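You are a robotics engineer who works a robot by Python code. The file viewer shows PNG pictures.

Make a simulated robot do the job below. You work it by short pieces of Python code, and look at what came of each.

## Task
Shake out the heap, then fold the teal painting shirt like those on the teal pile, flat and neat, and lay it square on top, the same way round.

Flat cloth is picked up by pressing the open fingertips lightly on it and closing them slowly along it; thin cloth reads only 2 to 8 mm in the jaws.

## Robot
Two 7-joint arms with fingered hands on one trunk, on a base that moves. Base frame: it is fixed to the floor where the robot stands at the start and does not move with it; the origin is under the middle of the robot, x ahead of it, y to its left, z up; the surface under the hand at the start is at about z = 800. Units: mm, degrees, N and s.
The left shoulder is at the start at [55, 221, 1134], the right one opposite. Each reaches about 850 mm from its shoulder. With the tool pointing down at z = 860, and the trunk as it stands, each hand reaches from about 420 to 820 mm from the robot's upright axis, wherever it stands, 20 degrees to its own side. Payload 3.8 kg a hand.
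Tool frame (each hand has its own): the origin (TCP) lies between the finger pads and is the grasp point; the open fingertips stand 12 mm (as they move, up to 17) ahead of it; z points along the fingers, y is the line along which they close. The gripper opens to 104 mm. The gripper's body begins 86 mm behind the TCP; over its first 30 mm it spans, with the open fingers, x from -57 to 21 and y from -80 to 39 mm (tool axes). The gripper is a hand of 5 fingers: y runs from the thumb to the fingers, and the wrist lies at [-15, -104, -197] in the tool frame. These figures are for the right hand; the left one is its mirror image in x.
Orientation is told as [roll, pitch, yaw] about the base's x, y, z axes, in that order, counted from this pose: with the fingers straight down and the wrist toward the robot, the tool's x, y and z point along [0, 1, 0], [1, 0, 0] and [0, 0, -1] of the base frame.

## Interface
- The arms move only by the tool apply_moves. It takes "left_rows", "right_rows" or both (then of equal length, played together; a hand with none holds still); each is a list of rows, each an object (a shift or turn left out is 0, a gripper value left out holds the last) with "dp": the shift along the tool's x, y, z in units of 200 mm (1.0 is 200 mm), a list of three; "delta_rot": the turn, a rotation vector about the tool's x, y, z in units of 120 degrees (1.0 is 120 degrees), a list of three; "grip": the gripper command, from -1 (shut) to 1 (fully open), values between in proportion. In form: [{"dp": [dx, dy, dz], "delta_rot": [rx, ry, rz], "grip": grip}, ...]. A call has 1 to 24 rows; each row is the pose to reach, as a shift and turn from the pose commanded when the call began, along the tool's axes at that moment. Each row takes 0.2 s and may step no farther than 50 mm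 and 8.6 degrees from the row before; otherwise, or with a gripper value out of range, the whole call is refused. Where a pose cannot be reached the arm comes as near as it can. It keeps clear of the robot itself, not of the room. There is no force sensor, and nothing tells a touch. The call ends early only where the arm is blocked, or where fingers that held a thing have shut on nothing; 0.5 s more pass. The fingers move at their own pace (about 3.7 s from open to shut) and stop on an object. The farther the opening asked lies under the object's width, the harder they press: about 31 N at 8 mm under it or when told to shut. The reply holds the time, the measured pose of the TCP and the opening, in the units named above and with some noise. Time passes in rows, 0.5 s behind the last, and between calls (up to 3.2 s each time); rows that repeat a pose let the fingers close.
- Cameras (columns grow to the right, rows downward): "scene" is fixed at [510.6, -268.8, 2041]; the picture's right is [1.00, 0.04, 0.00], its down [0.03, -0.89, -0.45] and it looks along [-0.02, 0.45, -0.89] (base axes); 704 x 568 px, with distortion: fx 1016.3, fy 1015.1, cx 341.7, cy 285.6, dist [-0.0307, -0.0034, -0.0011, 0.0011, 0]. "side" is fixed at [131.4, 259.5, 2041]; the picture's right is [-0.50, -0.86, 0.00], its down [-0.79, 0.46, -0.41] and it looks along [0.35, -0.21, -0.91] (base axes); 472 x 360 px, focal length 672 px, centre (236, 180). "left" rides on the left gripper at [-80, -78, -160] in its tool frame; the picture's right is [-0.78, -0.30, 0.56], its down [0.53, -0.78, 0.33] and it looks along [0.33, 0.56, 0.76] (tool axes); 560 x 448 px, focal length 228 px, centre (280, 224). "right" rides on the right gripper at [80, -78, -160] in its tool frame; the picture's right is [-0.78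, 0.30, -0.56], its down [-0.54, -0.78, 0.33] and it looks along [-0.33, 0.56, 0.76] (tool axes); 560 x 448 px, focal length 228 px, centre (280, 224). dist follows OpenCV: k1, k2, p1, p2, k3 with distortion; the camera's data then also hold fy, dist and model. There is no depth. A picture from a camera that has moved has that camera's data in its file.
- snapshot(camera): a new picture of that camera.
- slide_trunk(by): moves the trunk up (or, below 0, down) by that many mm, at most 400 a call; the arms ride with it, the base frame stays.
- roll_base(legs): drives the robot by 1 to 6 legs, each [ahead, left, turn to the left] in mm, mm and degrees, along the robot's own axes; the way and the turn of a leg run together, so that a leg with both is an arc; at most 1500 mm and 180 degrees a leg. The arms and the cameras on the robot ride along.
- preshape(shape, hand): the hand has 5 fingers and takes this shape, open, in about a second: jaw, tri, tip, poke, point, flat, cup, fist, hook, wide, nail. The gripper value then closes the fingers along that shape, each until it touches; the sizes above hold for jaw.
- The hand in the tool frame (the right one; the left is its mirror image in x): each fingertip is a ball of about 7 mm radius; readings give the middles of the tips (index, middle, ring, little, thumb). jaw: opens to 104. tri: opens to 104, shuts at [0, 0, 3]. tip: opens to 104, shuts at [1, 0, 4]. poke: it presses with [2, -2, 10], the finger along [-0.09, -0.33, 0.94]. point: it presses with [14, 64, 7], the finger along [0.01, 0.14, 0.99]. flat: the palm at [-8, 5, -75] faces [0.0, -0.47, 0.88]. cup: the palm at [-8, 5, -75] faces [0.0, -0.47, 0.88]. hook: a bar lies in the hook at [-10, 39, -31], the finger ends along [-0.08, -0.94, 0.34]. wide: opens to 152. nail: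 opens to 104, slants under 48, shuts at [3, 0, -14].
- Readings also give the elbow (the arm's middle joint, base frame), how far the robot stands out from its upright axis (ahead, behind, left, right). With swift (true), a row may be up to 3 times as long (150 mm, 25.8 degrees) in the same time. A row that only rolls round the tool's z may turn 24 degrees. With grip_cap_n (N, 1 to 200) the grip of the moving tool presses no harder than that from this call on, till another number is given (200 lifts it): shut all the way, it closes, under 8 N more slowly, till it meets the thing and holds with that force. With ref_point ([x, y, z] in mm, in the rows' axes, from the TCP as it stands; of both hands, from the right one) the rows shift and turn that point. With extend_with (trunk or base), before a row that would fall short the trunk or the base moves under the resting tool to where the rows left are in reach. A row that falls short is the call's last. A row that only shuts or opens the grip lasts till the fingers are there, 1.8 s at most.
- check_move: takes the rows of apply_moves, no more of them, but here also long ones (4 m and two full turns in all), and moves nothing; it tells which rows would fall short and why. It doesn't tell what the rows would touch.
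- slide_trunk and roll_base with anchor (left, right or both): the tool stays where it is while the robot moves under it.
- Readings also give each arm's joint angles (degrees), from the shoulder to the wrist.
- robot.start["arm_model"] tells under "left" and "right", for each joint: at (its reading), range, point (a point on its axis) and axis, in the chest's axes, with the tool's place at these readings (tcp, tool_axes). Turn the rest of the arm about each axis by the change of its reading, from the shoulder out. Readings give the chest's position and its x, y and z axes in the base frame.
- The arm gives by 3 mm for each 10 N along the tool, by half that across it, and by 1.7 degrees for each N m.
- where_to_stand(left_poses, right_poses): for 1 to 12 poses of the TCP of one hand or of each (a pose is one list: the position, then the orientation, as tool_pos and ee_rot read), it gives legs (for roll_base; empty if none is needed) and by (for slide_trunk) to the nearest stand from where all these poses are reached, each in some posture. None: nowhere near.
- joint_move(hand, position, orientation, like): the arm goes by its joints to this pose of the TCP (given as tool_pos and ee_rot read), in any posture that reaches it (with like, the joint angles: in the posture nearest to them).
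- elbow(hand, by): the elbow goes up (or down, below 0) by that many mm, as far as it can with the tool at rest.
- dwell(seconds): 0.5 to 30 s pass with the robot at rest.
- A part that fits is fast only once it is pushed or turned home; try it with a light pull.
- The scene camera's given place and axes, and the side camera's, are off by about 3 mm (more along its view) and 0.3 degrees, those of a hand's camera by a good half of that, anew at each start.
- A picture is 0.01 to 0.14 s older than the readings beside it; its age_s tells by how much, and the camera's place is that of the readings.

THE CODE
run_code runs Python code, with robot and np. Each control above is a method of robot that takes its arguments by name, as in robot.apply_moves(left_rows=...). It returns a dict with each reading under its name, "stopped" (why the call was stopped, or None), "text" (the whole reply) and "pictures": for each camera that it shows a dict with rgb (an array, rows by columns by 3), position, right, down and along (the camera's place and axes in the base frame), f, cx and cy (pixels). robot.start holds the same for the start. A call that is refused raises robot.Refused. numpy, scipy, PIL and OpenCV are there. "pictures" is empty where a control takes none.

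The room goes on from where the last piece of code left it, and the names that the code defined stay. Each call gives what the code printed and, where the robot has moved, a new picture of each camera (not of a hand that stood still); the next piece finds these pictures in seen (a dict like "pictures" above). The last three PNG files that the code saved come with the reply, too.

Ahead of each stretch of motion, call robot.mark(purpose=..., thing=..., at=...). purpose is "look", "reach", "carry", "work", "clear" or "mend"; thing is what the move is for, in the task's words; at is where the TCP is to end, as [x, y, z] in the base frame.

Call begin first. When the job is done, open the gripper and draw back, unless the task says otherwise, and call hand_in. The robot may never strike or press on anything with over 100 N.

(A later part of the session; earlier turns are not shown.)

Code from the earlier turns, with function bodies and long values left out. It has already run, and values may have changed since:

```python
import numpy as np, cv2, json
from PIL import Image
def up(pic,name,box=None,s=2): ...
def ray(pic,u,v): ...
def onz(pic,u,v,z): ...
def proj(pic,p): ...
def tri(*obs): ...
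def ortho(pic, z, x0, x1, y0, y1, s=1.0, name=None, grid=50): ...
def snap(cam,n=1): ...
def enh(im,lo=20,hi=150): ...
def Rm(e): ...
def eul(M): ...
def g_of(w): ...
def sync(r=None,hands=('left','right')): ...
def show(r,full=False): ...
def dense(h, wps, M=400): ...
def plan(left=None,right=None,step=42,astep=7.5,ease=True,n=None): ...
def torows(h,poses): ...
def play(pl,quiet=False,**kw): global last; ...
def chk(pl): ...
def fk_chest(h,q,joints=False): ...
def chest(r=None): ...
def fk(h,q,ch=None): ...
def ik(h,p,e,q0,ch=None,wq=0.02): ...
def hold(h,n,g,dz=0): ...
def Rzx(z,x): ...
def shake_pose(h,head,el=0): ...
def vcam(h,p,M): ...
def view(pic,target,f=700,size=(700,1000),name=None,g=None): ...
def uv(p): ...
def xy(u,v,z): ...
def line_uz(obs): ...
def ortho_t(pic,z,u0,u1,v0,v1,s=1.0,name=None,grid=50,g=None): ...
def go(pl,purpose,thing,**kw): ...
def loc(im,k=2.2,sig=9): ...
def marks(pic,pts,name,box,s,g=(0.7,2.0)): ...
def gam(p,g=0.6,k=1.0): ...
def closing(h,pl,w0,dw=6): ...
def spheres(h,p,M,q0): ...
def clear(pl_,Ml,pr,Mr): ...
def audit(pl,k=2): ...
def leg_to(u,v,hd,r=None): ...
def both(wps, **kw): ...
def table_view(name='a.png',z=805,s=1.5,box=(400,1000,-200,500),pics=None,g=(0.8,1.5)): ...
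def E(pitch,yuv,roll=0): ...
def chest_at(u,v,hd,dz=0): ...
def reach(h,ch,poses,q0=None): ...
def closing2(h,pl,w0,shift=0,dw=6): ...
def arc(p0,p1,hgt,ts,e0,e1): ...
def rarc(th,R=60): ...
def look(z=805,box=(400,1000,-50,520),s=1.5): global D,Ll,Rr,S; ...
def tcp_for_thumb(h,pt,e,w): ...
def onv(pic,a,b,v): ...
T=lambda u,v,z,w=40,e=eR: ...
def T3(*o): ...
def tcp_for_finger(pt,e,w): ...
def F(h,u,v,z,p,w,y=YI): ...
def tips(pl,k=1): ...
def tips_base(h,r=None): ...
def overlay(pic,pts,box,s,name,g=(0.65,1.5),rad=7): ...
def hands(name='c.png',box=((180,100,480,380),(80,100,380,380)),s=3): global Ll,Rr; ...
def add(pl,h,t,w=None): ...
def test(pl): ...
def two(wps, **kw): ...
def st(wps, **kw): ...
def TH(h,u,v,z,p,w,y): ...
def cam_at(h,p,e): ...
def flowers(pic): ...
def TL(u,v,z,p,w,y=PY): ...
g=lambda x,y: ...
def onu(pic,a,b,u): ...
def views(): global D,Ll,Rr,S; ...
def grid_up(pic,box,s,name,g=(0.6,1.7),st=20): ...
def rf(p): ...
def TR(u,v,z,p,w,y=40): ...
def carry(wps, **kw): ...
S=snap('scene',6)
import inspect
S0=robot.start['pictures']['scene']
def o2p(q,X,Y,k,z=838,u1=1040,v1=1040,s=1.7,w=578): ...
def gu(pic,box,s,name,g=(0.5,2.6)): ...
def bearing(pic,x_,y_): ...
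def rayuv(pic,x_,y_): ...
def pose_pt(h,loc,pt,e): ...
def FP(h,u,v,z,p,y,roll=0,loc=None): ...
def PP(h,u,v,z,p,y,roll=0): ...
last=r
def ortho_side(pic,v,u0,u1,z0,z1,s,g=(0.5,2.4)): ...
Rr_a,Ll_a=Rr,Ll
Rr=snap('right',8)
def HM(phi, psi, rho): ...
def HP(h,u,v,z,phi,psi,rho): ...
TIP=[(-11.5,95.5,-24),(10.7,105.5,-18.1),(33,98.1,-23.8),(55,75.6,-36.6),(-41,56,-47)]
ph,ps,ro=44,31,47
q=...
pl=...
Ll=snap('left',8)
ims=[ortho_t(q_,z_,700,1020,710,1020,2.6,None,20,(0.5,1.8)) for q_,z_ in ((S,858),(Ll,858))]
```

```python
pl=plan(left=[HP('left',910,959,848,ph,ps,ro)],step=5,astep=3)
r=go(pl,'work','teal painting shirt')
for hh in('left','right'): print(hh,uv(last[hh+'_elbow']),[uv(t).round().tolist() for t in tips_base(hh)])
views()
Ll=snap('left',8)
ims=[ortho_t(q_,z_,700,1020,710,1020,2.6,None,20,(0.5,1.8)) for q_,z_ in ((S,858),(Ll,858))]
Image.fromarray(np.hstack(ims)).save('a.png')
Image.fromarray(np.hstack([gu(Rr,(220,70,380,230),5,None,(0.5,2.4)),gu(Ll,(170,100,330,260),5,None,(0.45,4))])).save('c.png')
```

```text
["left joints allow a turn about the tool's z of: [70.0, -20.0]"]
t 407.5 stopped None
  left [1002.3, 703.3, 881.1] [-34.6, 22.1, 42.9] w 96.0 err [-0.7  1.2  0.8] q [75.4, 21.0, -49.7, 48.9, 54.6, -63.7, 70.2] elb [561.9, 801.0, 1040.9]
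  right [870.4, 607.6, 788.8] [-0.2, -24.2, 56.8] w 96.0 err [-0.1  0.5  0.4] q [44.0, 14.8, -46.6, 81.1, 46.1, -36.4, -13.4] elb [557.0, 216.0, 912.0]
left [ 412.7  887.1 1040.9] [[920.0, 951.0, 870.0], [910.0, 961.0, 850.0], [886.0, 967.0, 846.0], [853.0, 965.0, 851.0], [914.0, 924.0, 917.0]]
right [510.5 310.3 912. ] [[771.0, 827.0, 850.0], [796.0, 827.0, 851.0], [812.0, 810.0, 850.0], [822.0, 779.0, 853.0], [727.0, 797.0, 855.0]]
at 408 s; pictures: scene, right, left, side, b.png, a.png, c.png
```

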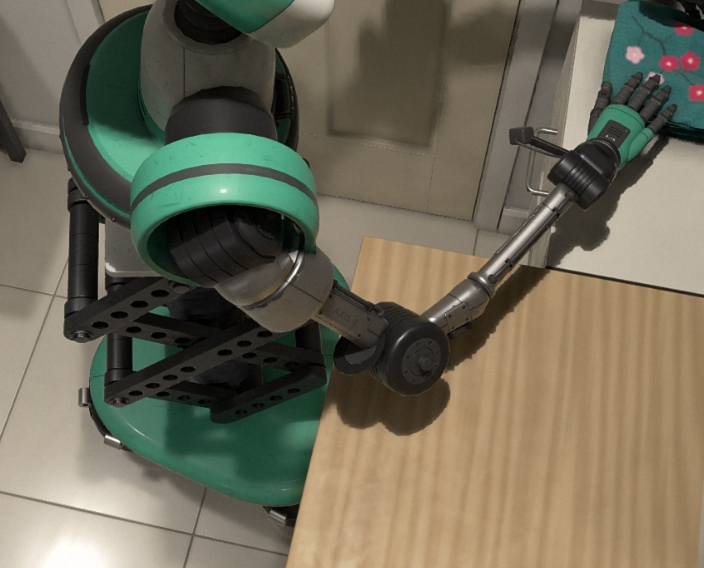

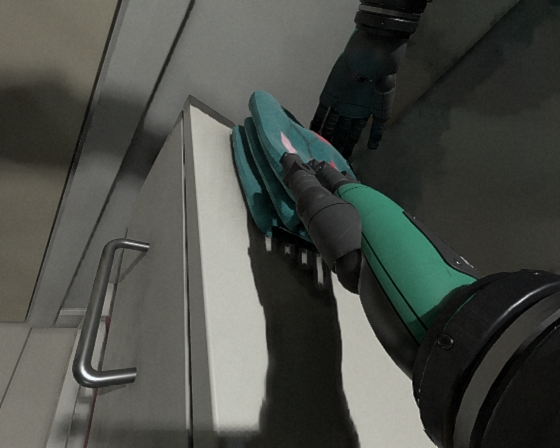

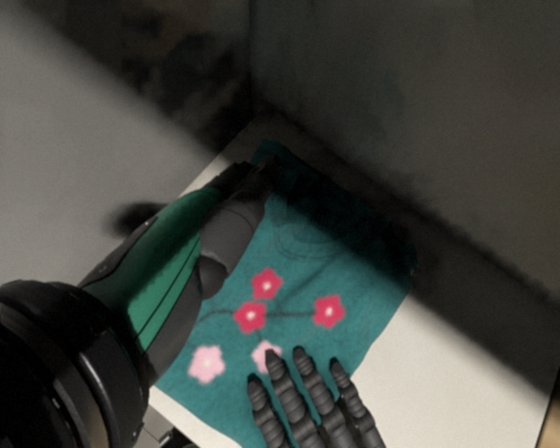

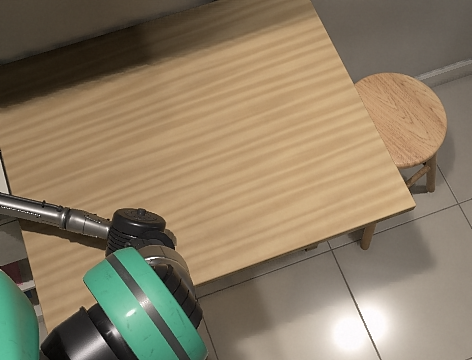

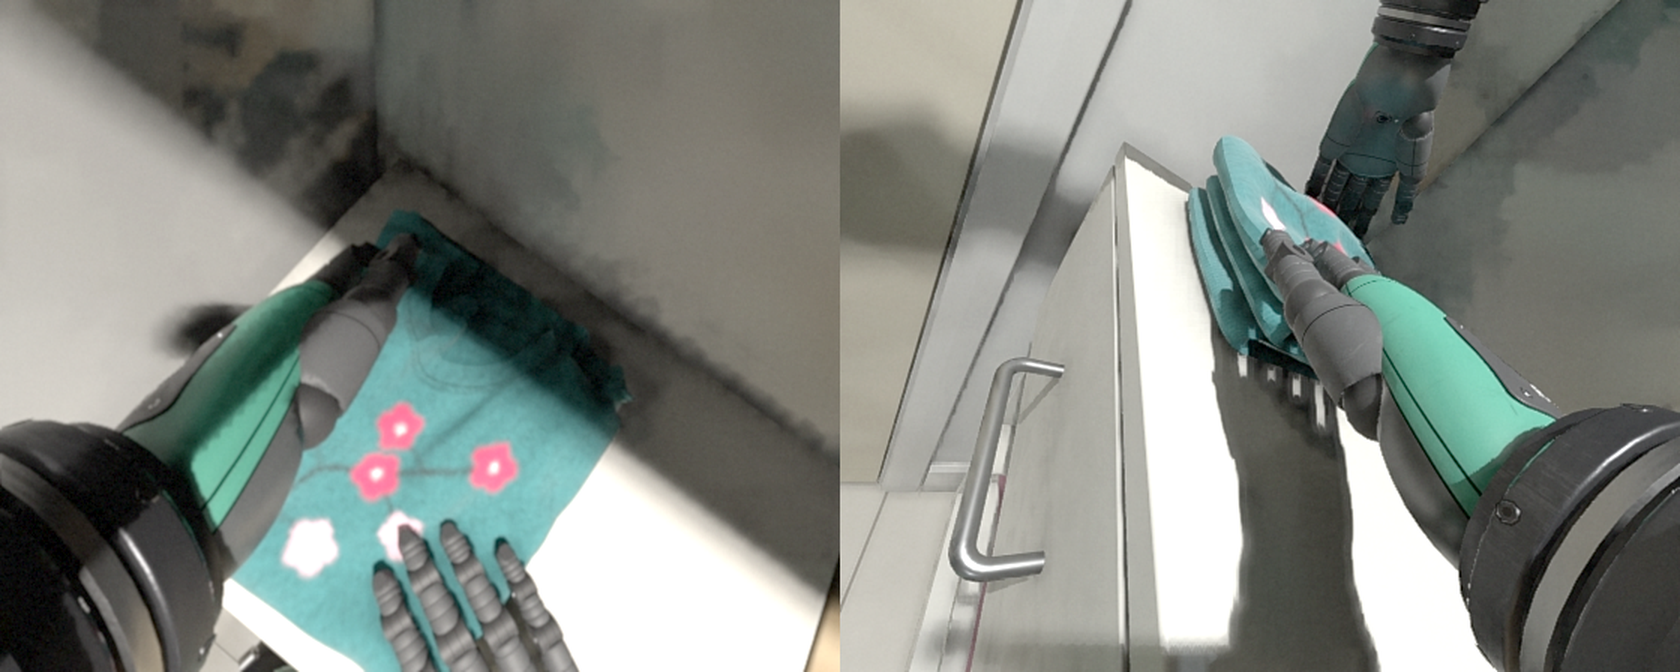

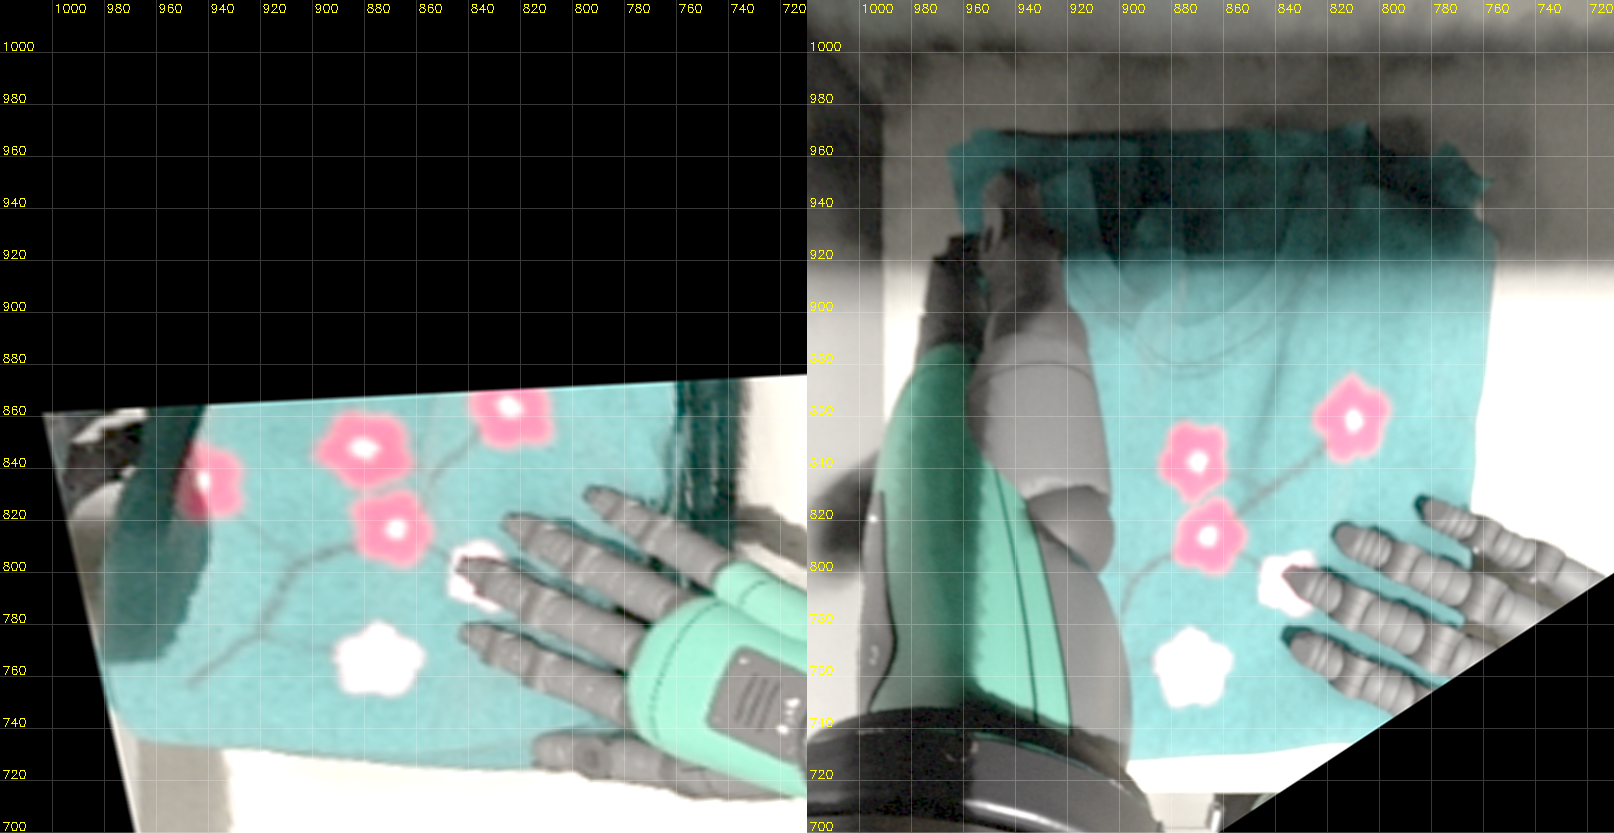

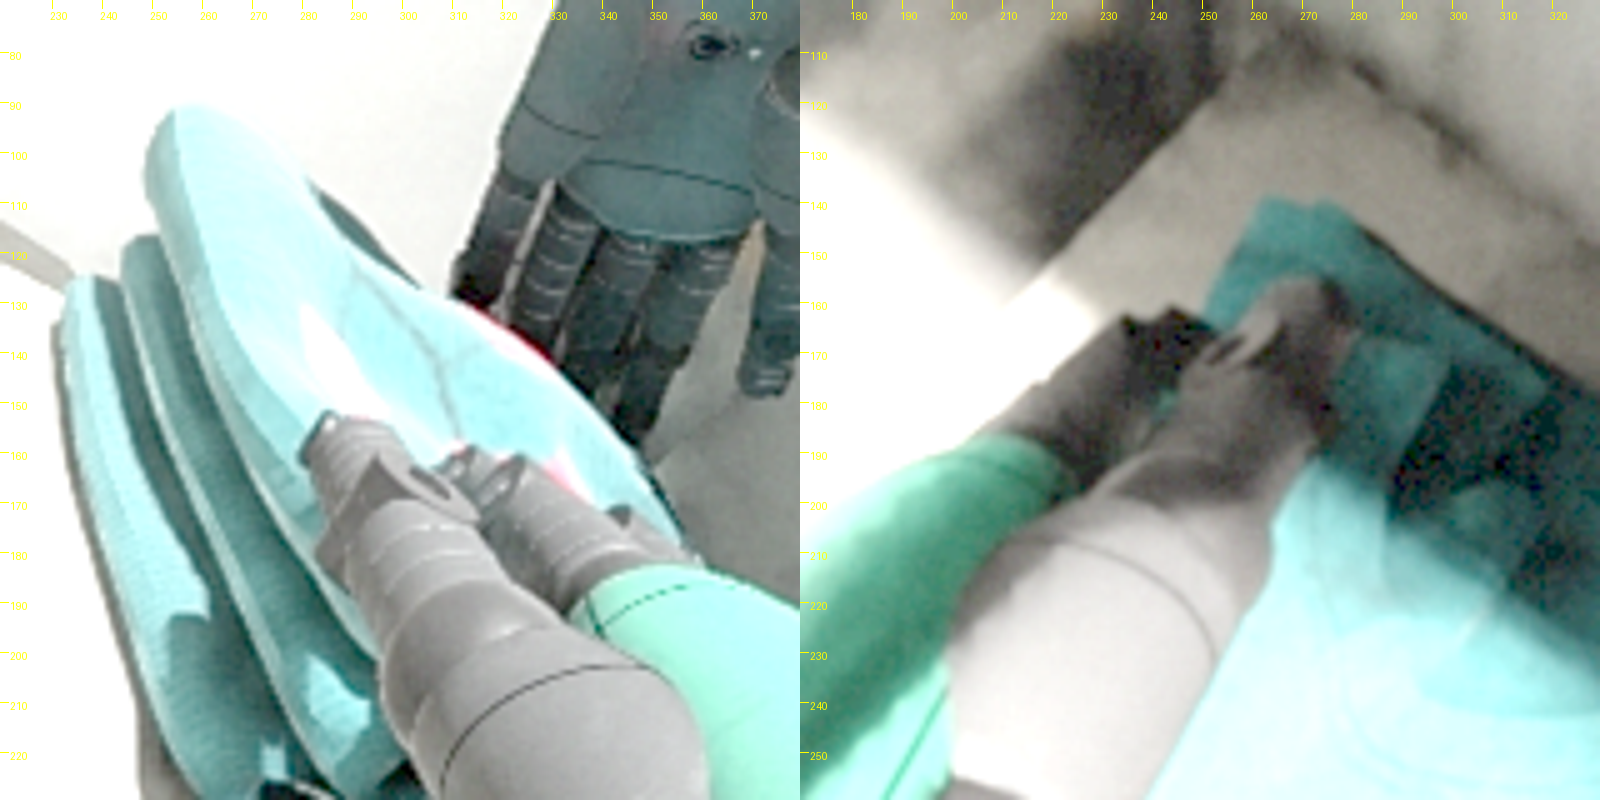

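```python
pl=plan(left=[HP('left',910,980,852,ph,ps,ro),HP('left',912,985,895,40,28,42),PP('left',815,918,965,-17,8)],
        right=[FP('right',795,828,865,-23,67),FP('right',798,800,905,-20,66),FP('right',800,740,925,-18,64)],step=24,astep=6.5)
q=np.array(last['left_joint angles'])
for P_,M_,_ in pl['left'][::2]+pl['left'][-1:]:
    q,er=ik('left',P_,M_,q,None,0.03);J=fk('left',q)[2]
    print([uv(P_+M_@TIP[k]).round().tolist() for k in (1,3)],'wr',uv(J[5]).round(),'elb',uv(J[3]).round(),q.round(),er)
r=go(pl,'work','teal painting shirt')
for hh in('left','right'): print(hh,uv(last[hh+'_elbow']),[uv(t).round().tolist() for t in tips_base(hh)])
views()
Ll=snap('left',10);Rr=snap('right',6)
ims=[ortho_t(q_,z_,700,1020,710,1020,2.6,None,20,(0.5,1.8)) for q_,z_ in ((S,858),(Ll,858))]
Image.fromarray(np.hstack(ims)).save('a.png')
gu(Rr,(170,70,340,250),6,'c.png',(0.5,2.2))
```

```text
[[910.0, 970.0, 849.0], [854.0, 974.0, 851.0]] wr [ 742.  924. 1063.] elb [ 416.  886. 1045.] [ 76.  20. -49.  46.  56. -63.  67.] 0.0
[[912.0, 984.0, 880.0], [855.0, 991.0, 882.0]] wr [ 737.  938. 1089.] elb [ 412.  896. 1055.] [ 78.  23. -49.  47.  57. -65.  62.] 0.0
[[916.0, 985.0, 905.0], [861.0, 998.0, 906.0]] wr [ 727.  934. 1100.] elb [ 402.  909. 1054.] [ 78.  26. -50.  54.  56. -65.  56.] 0.0
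[[921.0, 981.0, 922.0], [869.0, 1002.0, 922.0]] wr [ 715.  926. 1098.] elb [ 390.  920. 1049.] [ 76.  29. -52.  60.  53. -62.  50.] 0.0
[[925.0, 972.0, 934.0], [876.0, 999.0, 936.0]] wr [ 703.  918. 1089.] elb [ 377.  931. 1044.] [ 75.  32. -55.  66.  50. -58.  44.] 0.0
[[927.0, 959.0, 942.0], [881.0, 992.0, 946.0]] wr [ 690.  912. 1076.] elb [ 364.  940. 1040.] [ 73.  35. -57.  71.  47. -53.  37.] 0.0
[[927.0, 941.0, 941.0], [886.0, 979.0, 949.0]] wr [ 678.  906. 1056.] elb [ 352.  948. 1035.] [ 71.  38. -60.  75.  44. -47.  31.] 0.0
[[926.0, 936.0, 940.0], [886.0, 976.0, 949.0]] wr [ 675.  905. 1050.] elb [ 349.  949. 1034.] [ 71.  38. -60.  75.  43. -45.  29.] 0.0
["left joints allow a turn about the tool's z of: [70.0, -100.0]", "right joints allow a turn about the tool's z of: [120.0, -170.0]"]
t 411.8 stopped None
  left [979.5, 752.0, 893.1] [0.2, -17.1, -2.4] w 96.0 err [-0.7 -0.2  1.3] q [70.8, 38.7, -59.9, 75.9, 42.8, -45.4, 29.0] elb [509.0, 874.1, 1032.9]
  right [852.8, 518.4, 872.6] [0.2, -18.1, 53.8] w 96.0 err [-0.2  0.5 -0.4] q [44.3, 28.1, -39.1, 102.2, 48.0, -55.8, -3.0] elb [557.1, 148.0, 930.8]
left [ 347.8  949.8 1032.9] [[918.0, 911.0, 946.0], [926.0, 935.0, 942.0], [914.0, 956.0, 945.0], [887.0, 975.0, 951.0], [877.0, 877.0, 954.0]]
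right [522.5 243.4 930.8] [[776.0, 739.0, 926.0], [801.0, 739.0, 925.0], [816.0, 722.0, 925.0], [824.0, 690.0, 930.0], [731.0, 713.0, 935.0]]
at 412 s; pictures: scene, right, left, side, b.png, a.png, c.png
```

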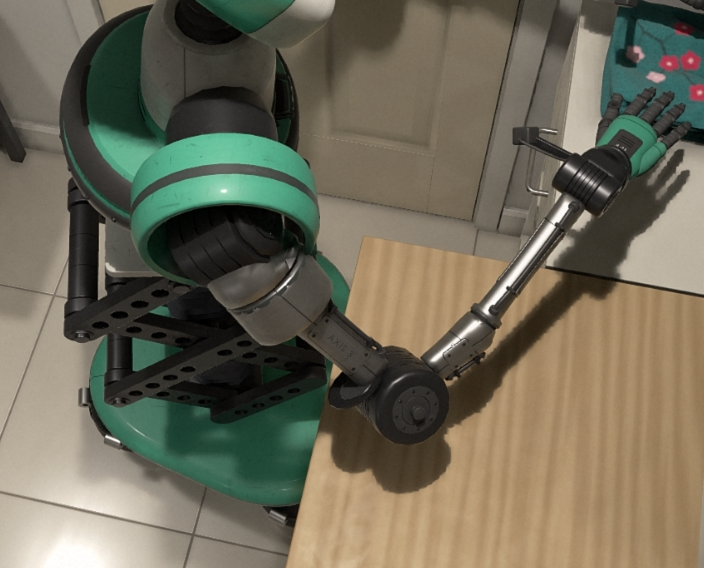

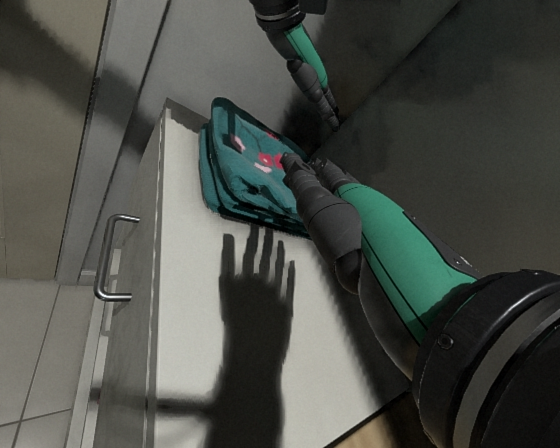

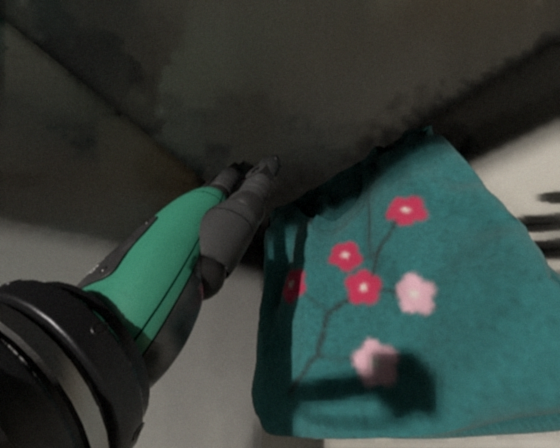

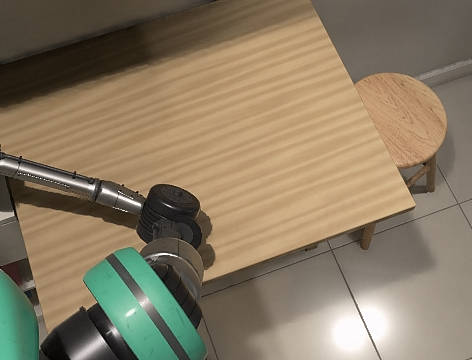

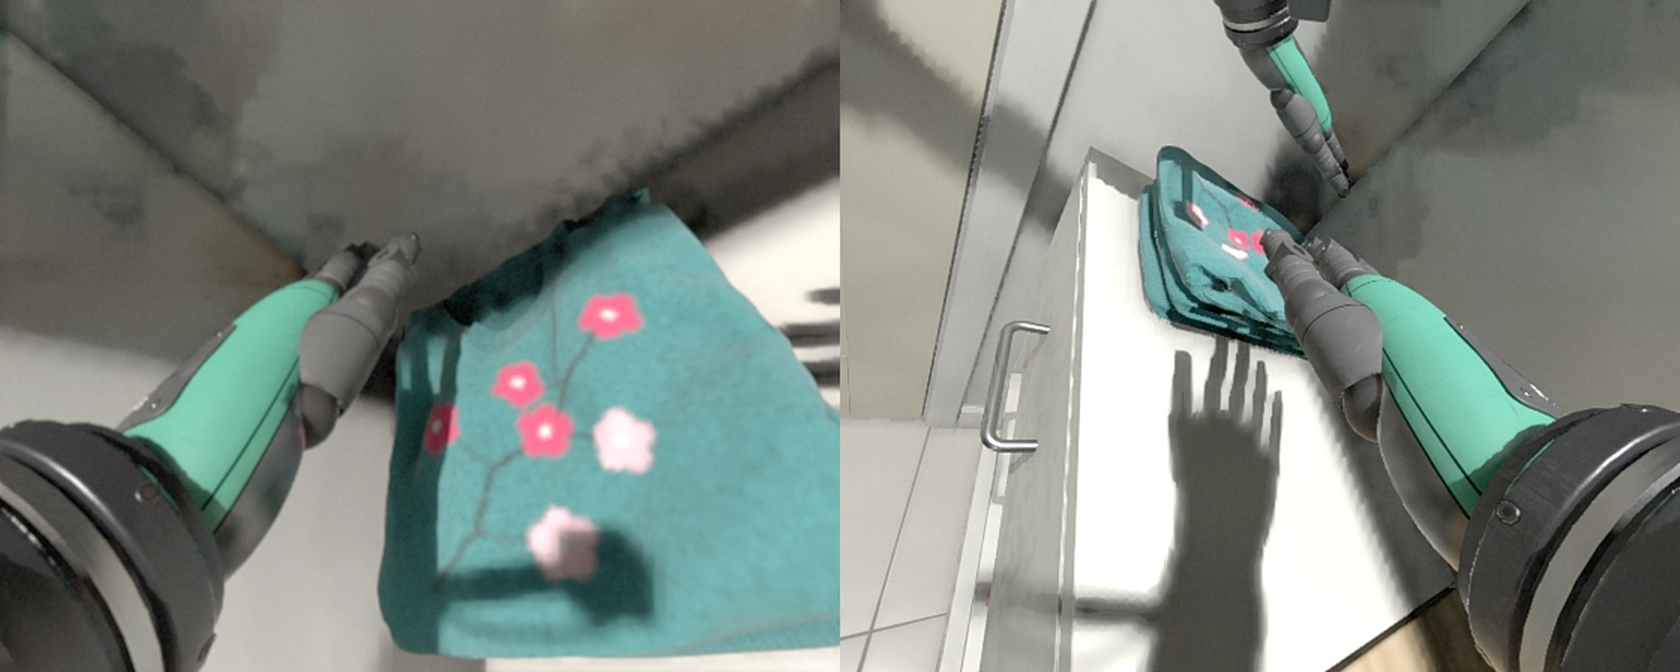

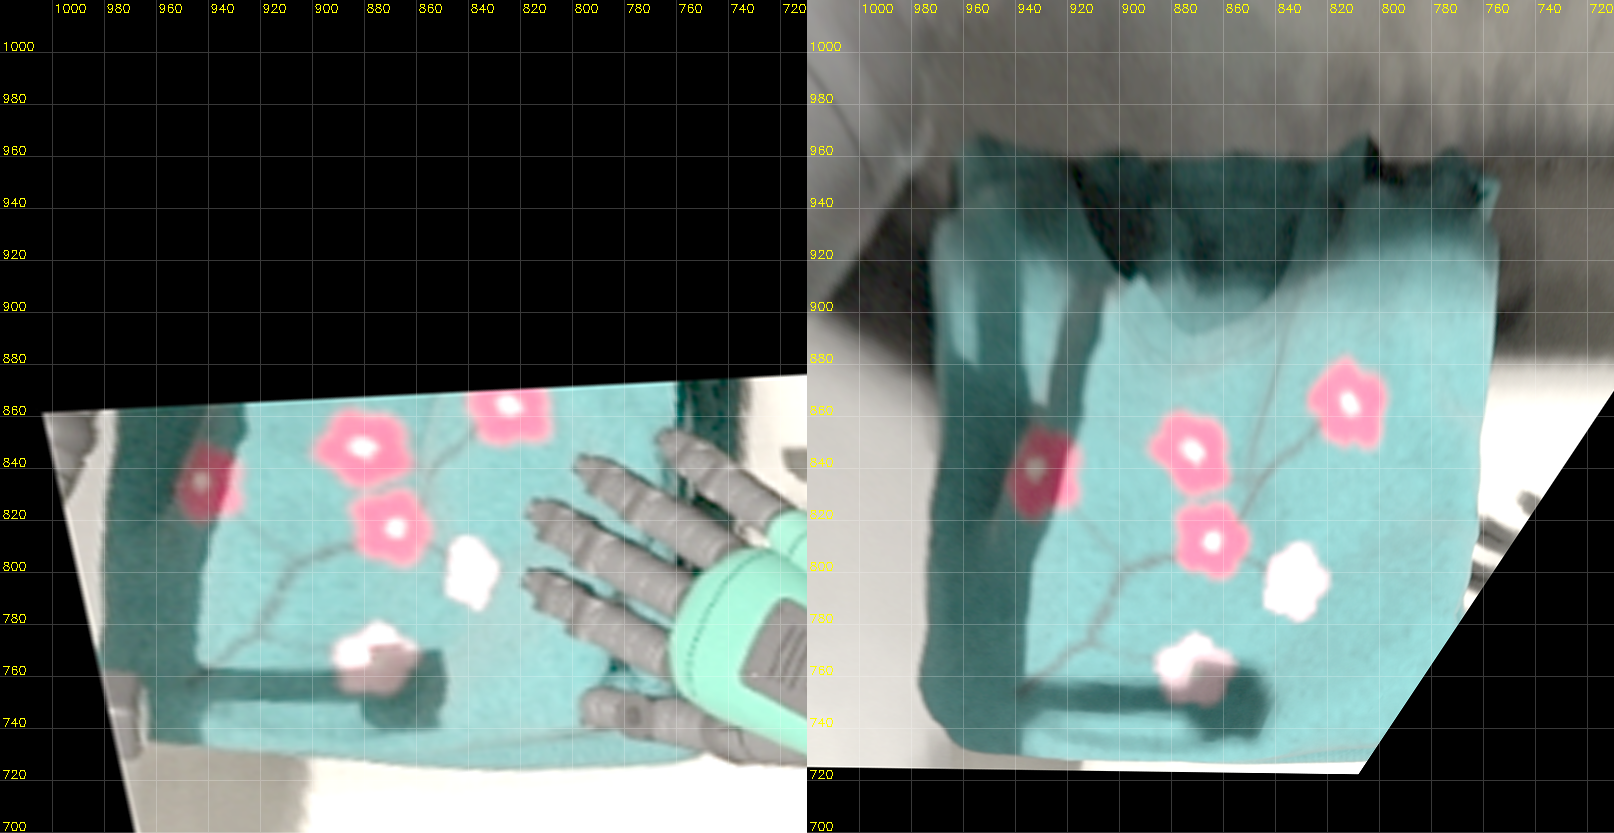

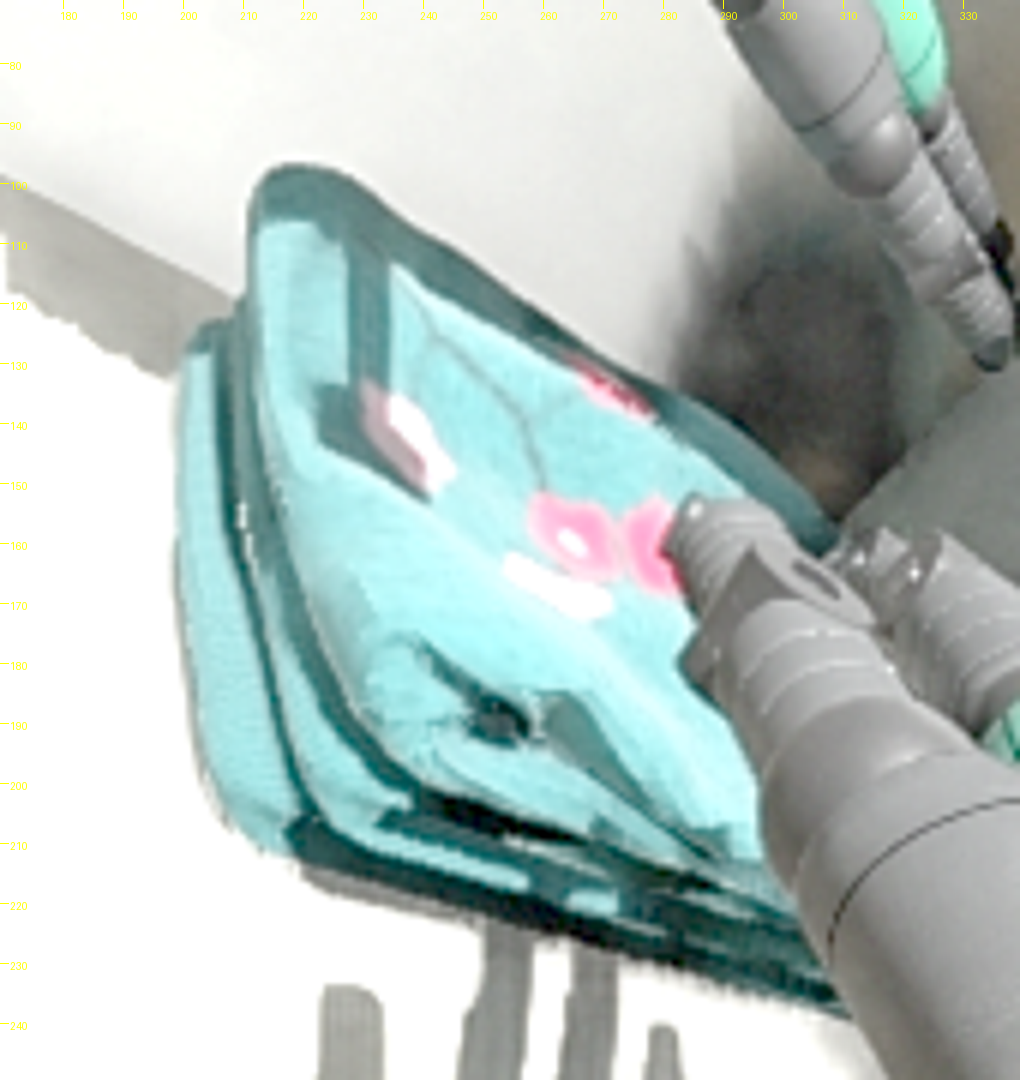

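```python
pl=plan(left=[PP('left',808,922,900,-25,6),PP('left',806,922,872,-27.5,5),PP('left',806,922,858,-28,5)],step=20,astep=4)
pl['left']+=[]
print(len(pl['left']))
r=go(pl,'work','teal painting shirt')
for hh in('left','right'): print(hh,uv(last[hh+'_elbow']),[uv(t).round().tolist() for t in tips_base(hh)])
views()
gu(Rr,(170,70,340,250),6,'c.png',(0.5,2.2))
```

```text
7
["left joints allow a turn about the tool's z of: [10.0, -110.0]"]
t 413.4 stopped None
  left [984.6, 754.6, 791.3] [0.0, -28.3, -5.1] w 96.0 err [-0.6 -1.1  1.9] q [56.0, 35.5, -56.2, 68.2, 24.5, -20.5, 35.6] elb [484.9, 856.8, 974.9]
  right [852.6, 518.2, 872.3] [0.2, -18.1, 53.9] w 96.0 err [-0.4  0.3 -0.7] q [44.3, 28.1, -39.1, 102.2, 48.1, -55.7, -3.1] elb [557.1, 148.0, 930.8]
left [327.1 928.6 974.9] [[911.0, 910.0, 859.0], [920.0, 933.0, 858.0], [908.0, 955.0, 859.0], [882.0, 975.0, 860.0], [868.0, 877.0, 859.0]]
right [522.5 243.4 930.8] [[775.0, 739.0, 926.0], [800.0, 739.0, 924.0], [816.0, 721.0, 925.0], [824.0, 690.0, 930.0], [731.0, 713.0, 935.0]]
at 414 s; pictures: scene, left, side, b.png, c.png
```

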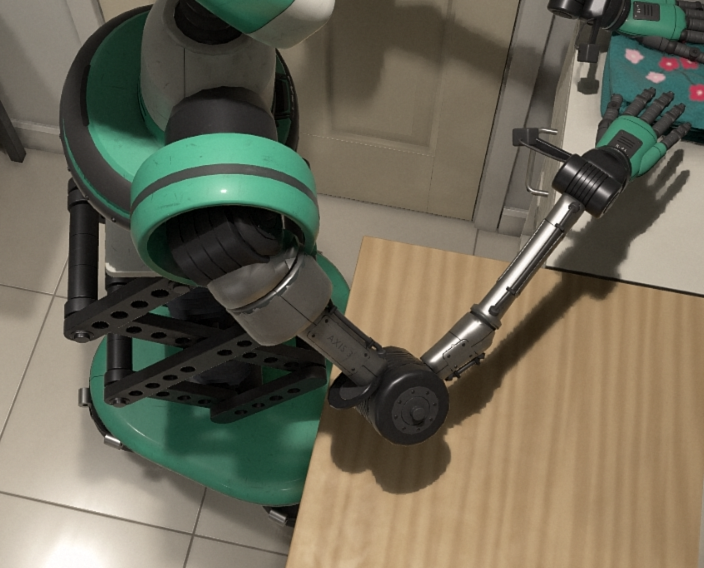

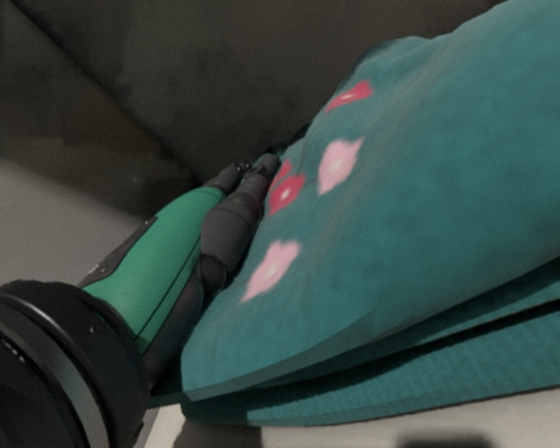

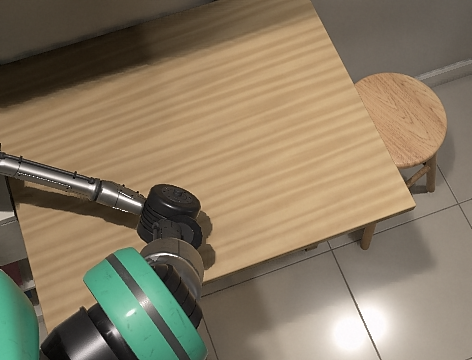

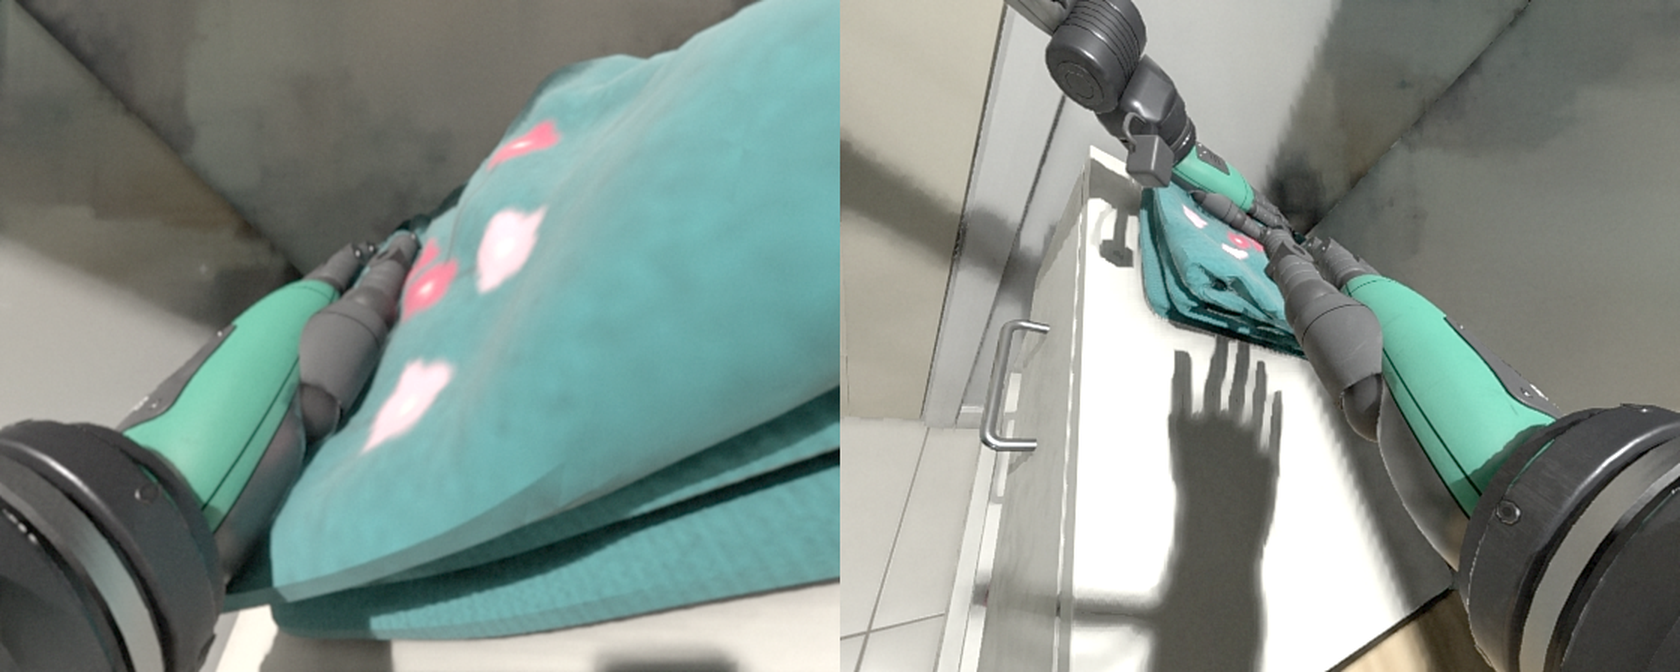

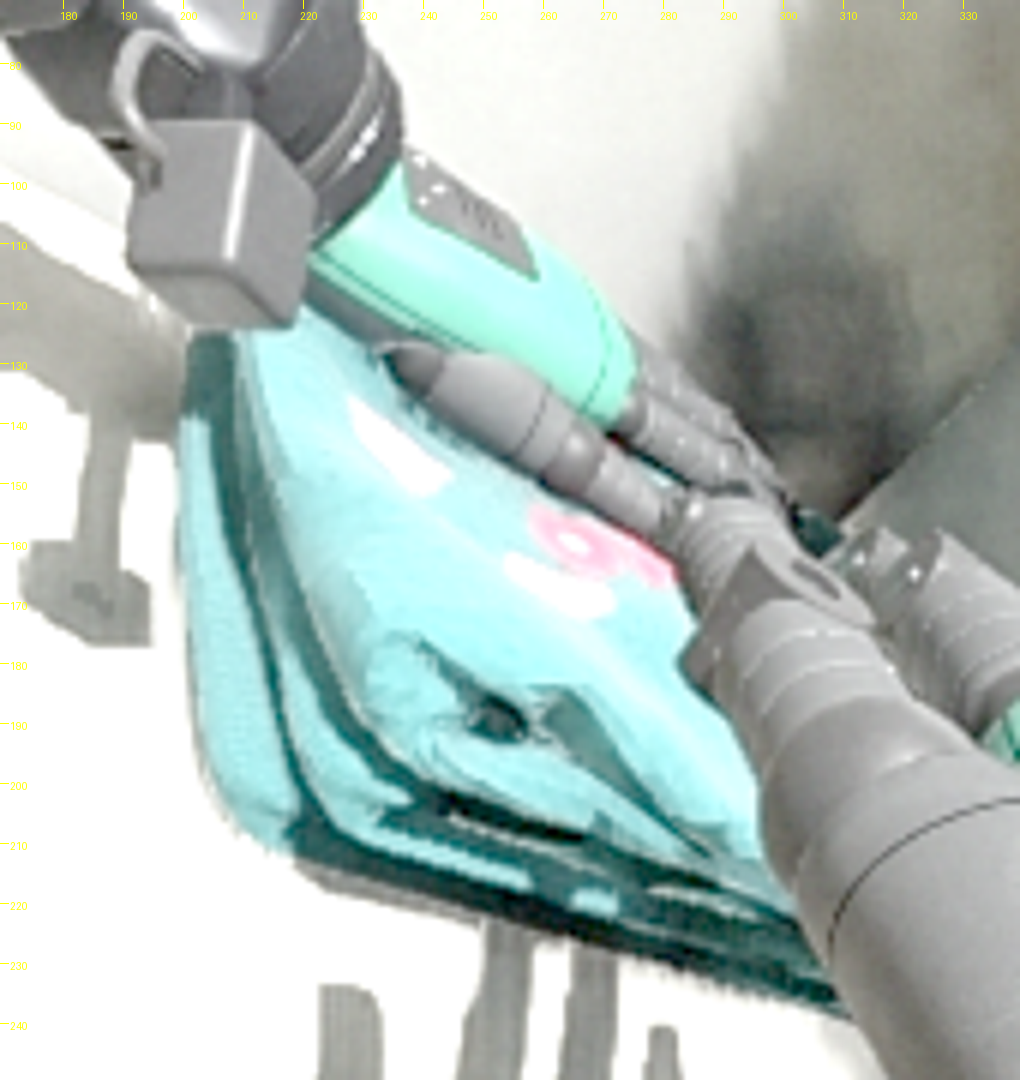

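```python
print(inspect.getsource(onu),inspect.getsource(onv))
def atv(pic,x_,y_,v_):
    o,d=rayuv(pic,x_,y_);return (o+d*(v_-o[1])/d[1]).round()
def atu(pic,x_,y_,u_):
    o,d=rayuv(pic,x_,y_);return (o+d*(u_-o[0])/d[0]).round()
print(uv(Ll['position']),uv(Rr['position']))
for v_ in (780,790,800): print(v_,[atv(Rr,a_,b_,v_).tolist() for a_,b_ in [(238,175),(250,180),(266,185),(240,200)]])
for u_ in (760,780,800): print(u_,[atu(Ll,a_,b_,u_).tolist() for a_,b_ in [(500,0),(470,18),(440,37)]])
print('shoulder',[atu(Ll,a_,b_,915).tolist() for a_,b_ in [(408,36),(370,48),(335,90)]])
Image.fromarray(np.vstack([ortho_side(Rr,775,700,900,785,905,7),ortho_side(Rr_a,775,700,900,785,905,7)])).save('c.png')
```

```text
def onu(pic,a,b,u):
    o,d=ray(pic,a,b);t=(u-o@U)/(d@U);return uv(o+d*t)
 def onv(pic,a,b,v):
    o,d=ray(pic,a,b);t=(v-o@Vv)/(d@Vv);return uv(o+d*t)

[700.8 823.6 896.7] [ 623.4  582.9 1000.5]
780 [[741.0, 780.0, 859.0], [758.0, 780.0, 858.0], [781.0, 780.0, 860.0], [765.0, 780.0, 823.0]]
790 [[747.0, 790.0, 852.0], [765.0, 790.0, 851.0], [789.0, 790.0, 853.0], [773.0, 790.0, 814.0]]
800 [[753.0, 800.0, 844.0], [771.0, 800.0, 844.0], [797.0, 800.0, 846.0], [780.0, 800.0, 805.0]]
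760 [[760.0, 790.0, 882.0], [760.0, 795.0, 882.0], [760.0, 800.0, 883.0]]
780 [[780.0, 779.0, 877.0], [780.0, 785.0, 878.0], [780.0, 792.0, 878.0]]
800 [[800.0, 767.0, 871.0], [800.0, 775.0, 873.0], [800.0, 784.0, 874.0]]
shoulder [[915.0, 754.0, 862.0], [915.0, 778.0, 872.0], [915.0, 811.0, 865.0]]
at 414 s; pictures: c.png
```

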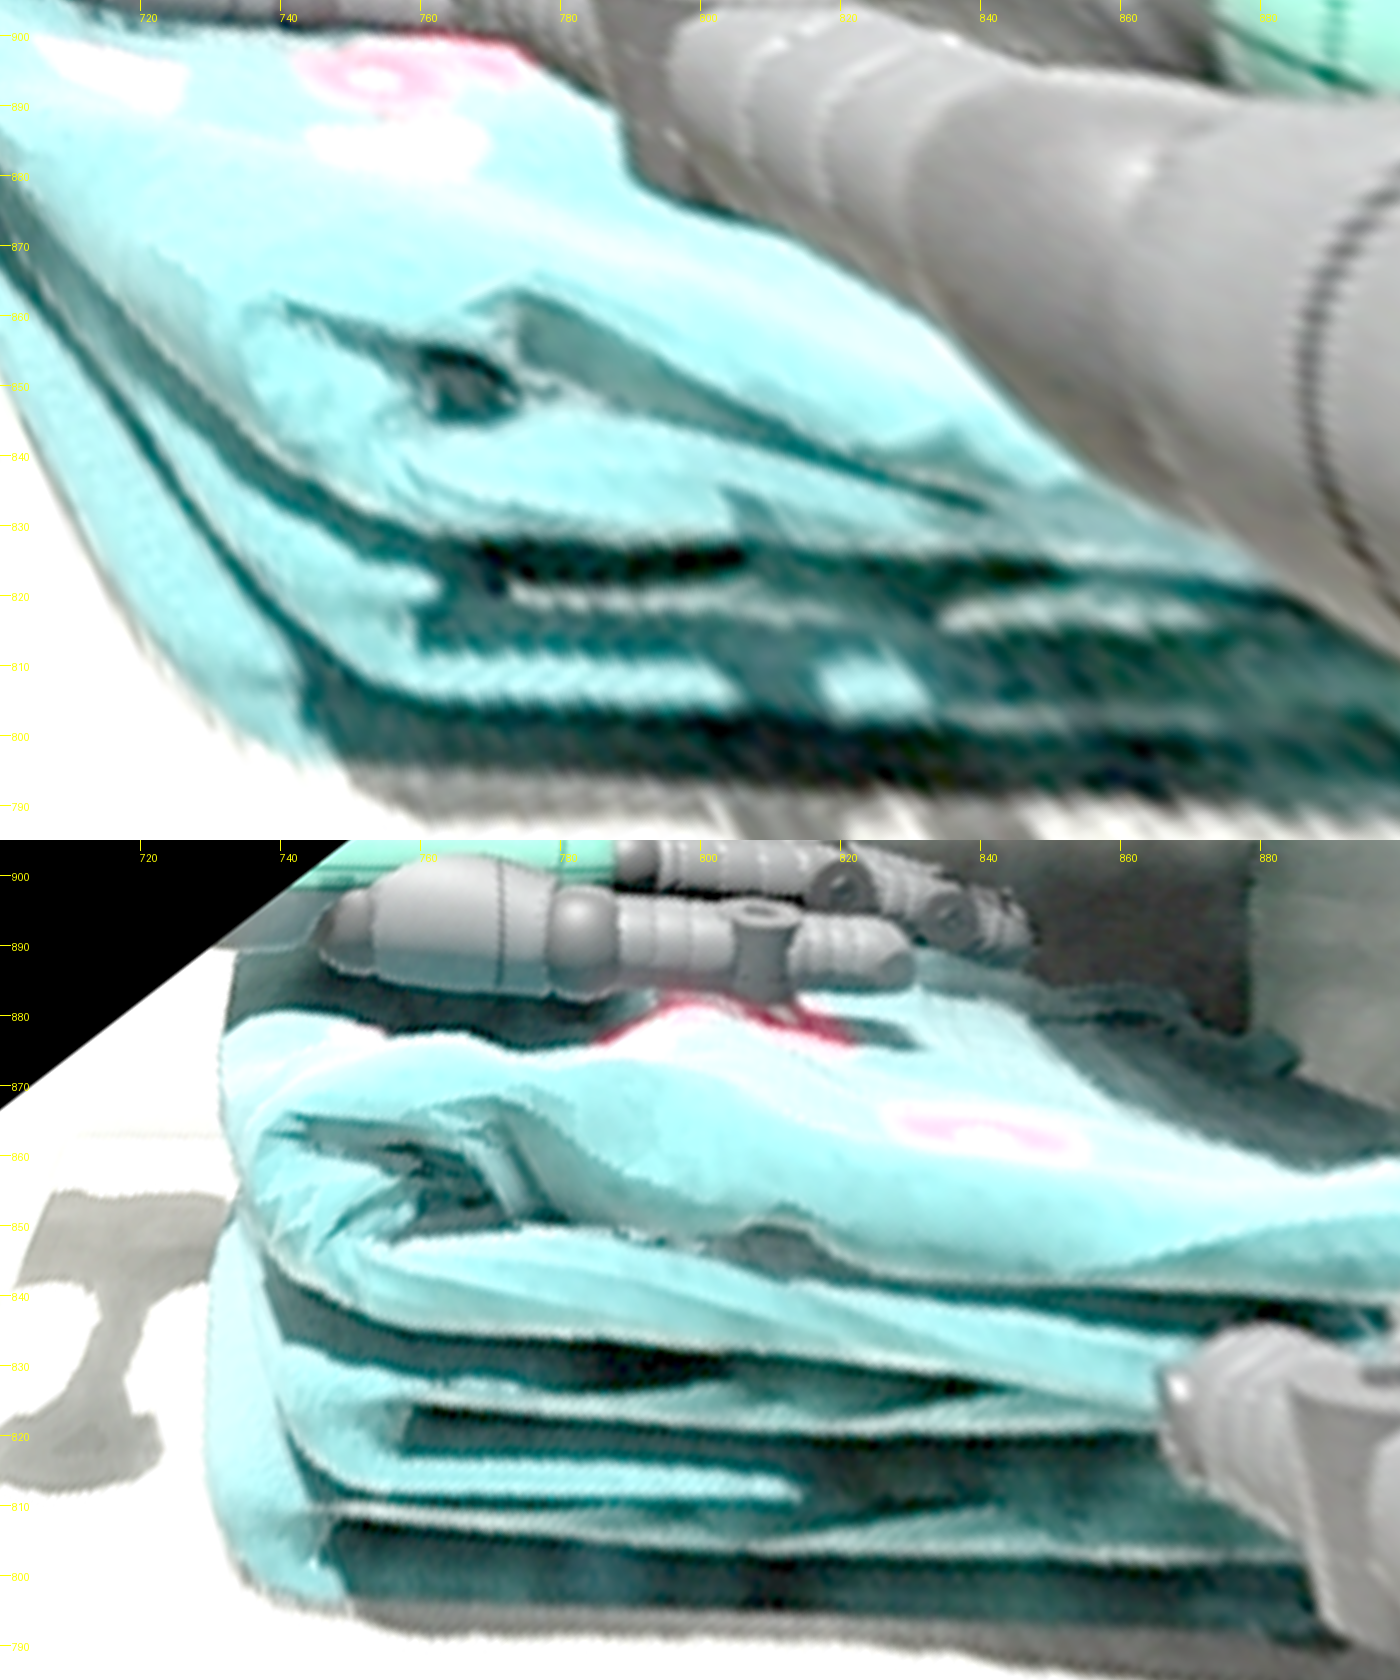

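```python
pl=plan(left=[PP('left',806,922,885,-27,5),PP('left',812,897,985,-17,0)],step=28,astep=5)
r=go(pl,'clear','teal painting shirt')
for hh in('left','right'): print(hh,uv(last[hh+'_elbow']),[uv(t).round().tolist() for t in tips_base(hh)])
views()
Ll=snap('left',12);Rr=snap('right',6)
ims=[ortho_t(q_,z_,700,1020,710,1020,2.6,None,20,(0.5,1.8)) for q_,z_ in ((S0,838),(Ll,860))]
Image.fromarray(np.hstack(ims)).save('a.png')
gu(Rr,(170,70,340,250),6,'c.png',(0.5,2.2))
```

```text
["left joints allow a turn about the tool's z of: [70.0, -110.0]"]
t 415.7 stopped None
  left [971.3, 729.5, 913.3] [0.3, -17.2, -10.2] w 96.0 err [-0.9 -0.3  1.5] q [74.4, 40.7, -63.4, 78.2, 52.7, -43.7, 21.0] elb [509.0, 882.0, 1049.0]
  right [852.7, 518.4, 872.6] [0.2, -18.1, 53.9] w 96.0 err [-0.3  0.5 -0.4] q [44.3, 28.0, -39.2, 102.1, 48.1, -55.7, -3.1] elb [557.0, 148.0, 932.0]
left [ 346.4  957.6 1049. ] [[913.0, 876.0, 966.0], [924.0, 898.0, 963.0], [915.0, 921.0, 966.0], [891.0, 944.0, 972.0], [869.0, 847.0, 975.0]]
right [522.4 243.4 932. ] [[776.0, 739.0, 926.0], [800.0, 739.0, 925.0], [816.0, 722.0, 925.0], [824.0, 690.0, 930.0], [731.0, 713.0, 935.0]]
at 416 s; pictures: scene, left, side, b.png, a.png, c.png
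```

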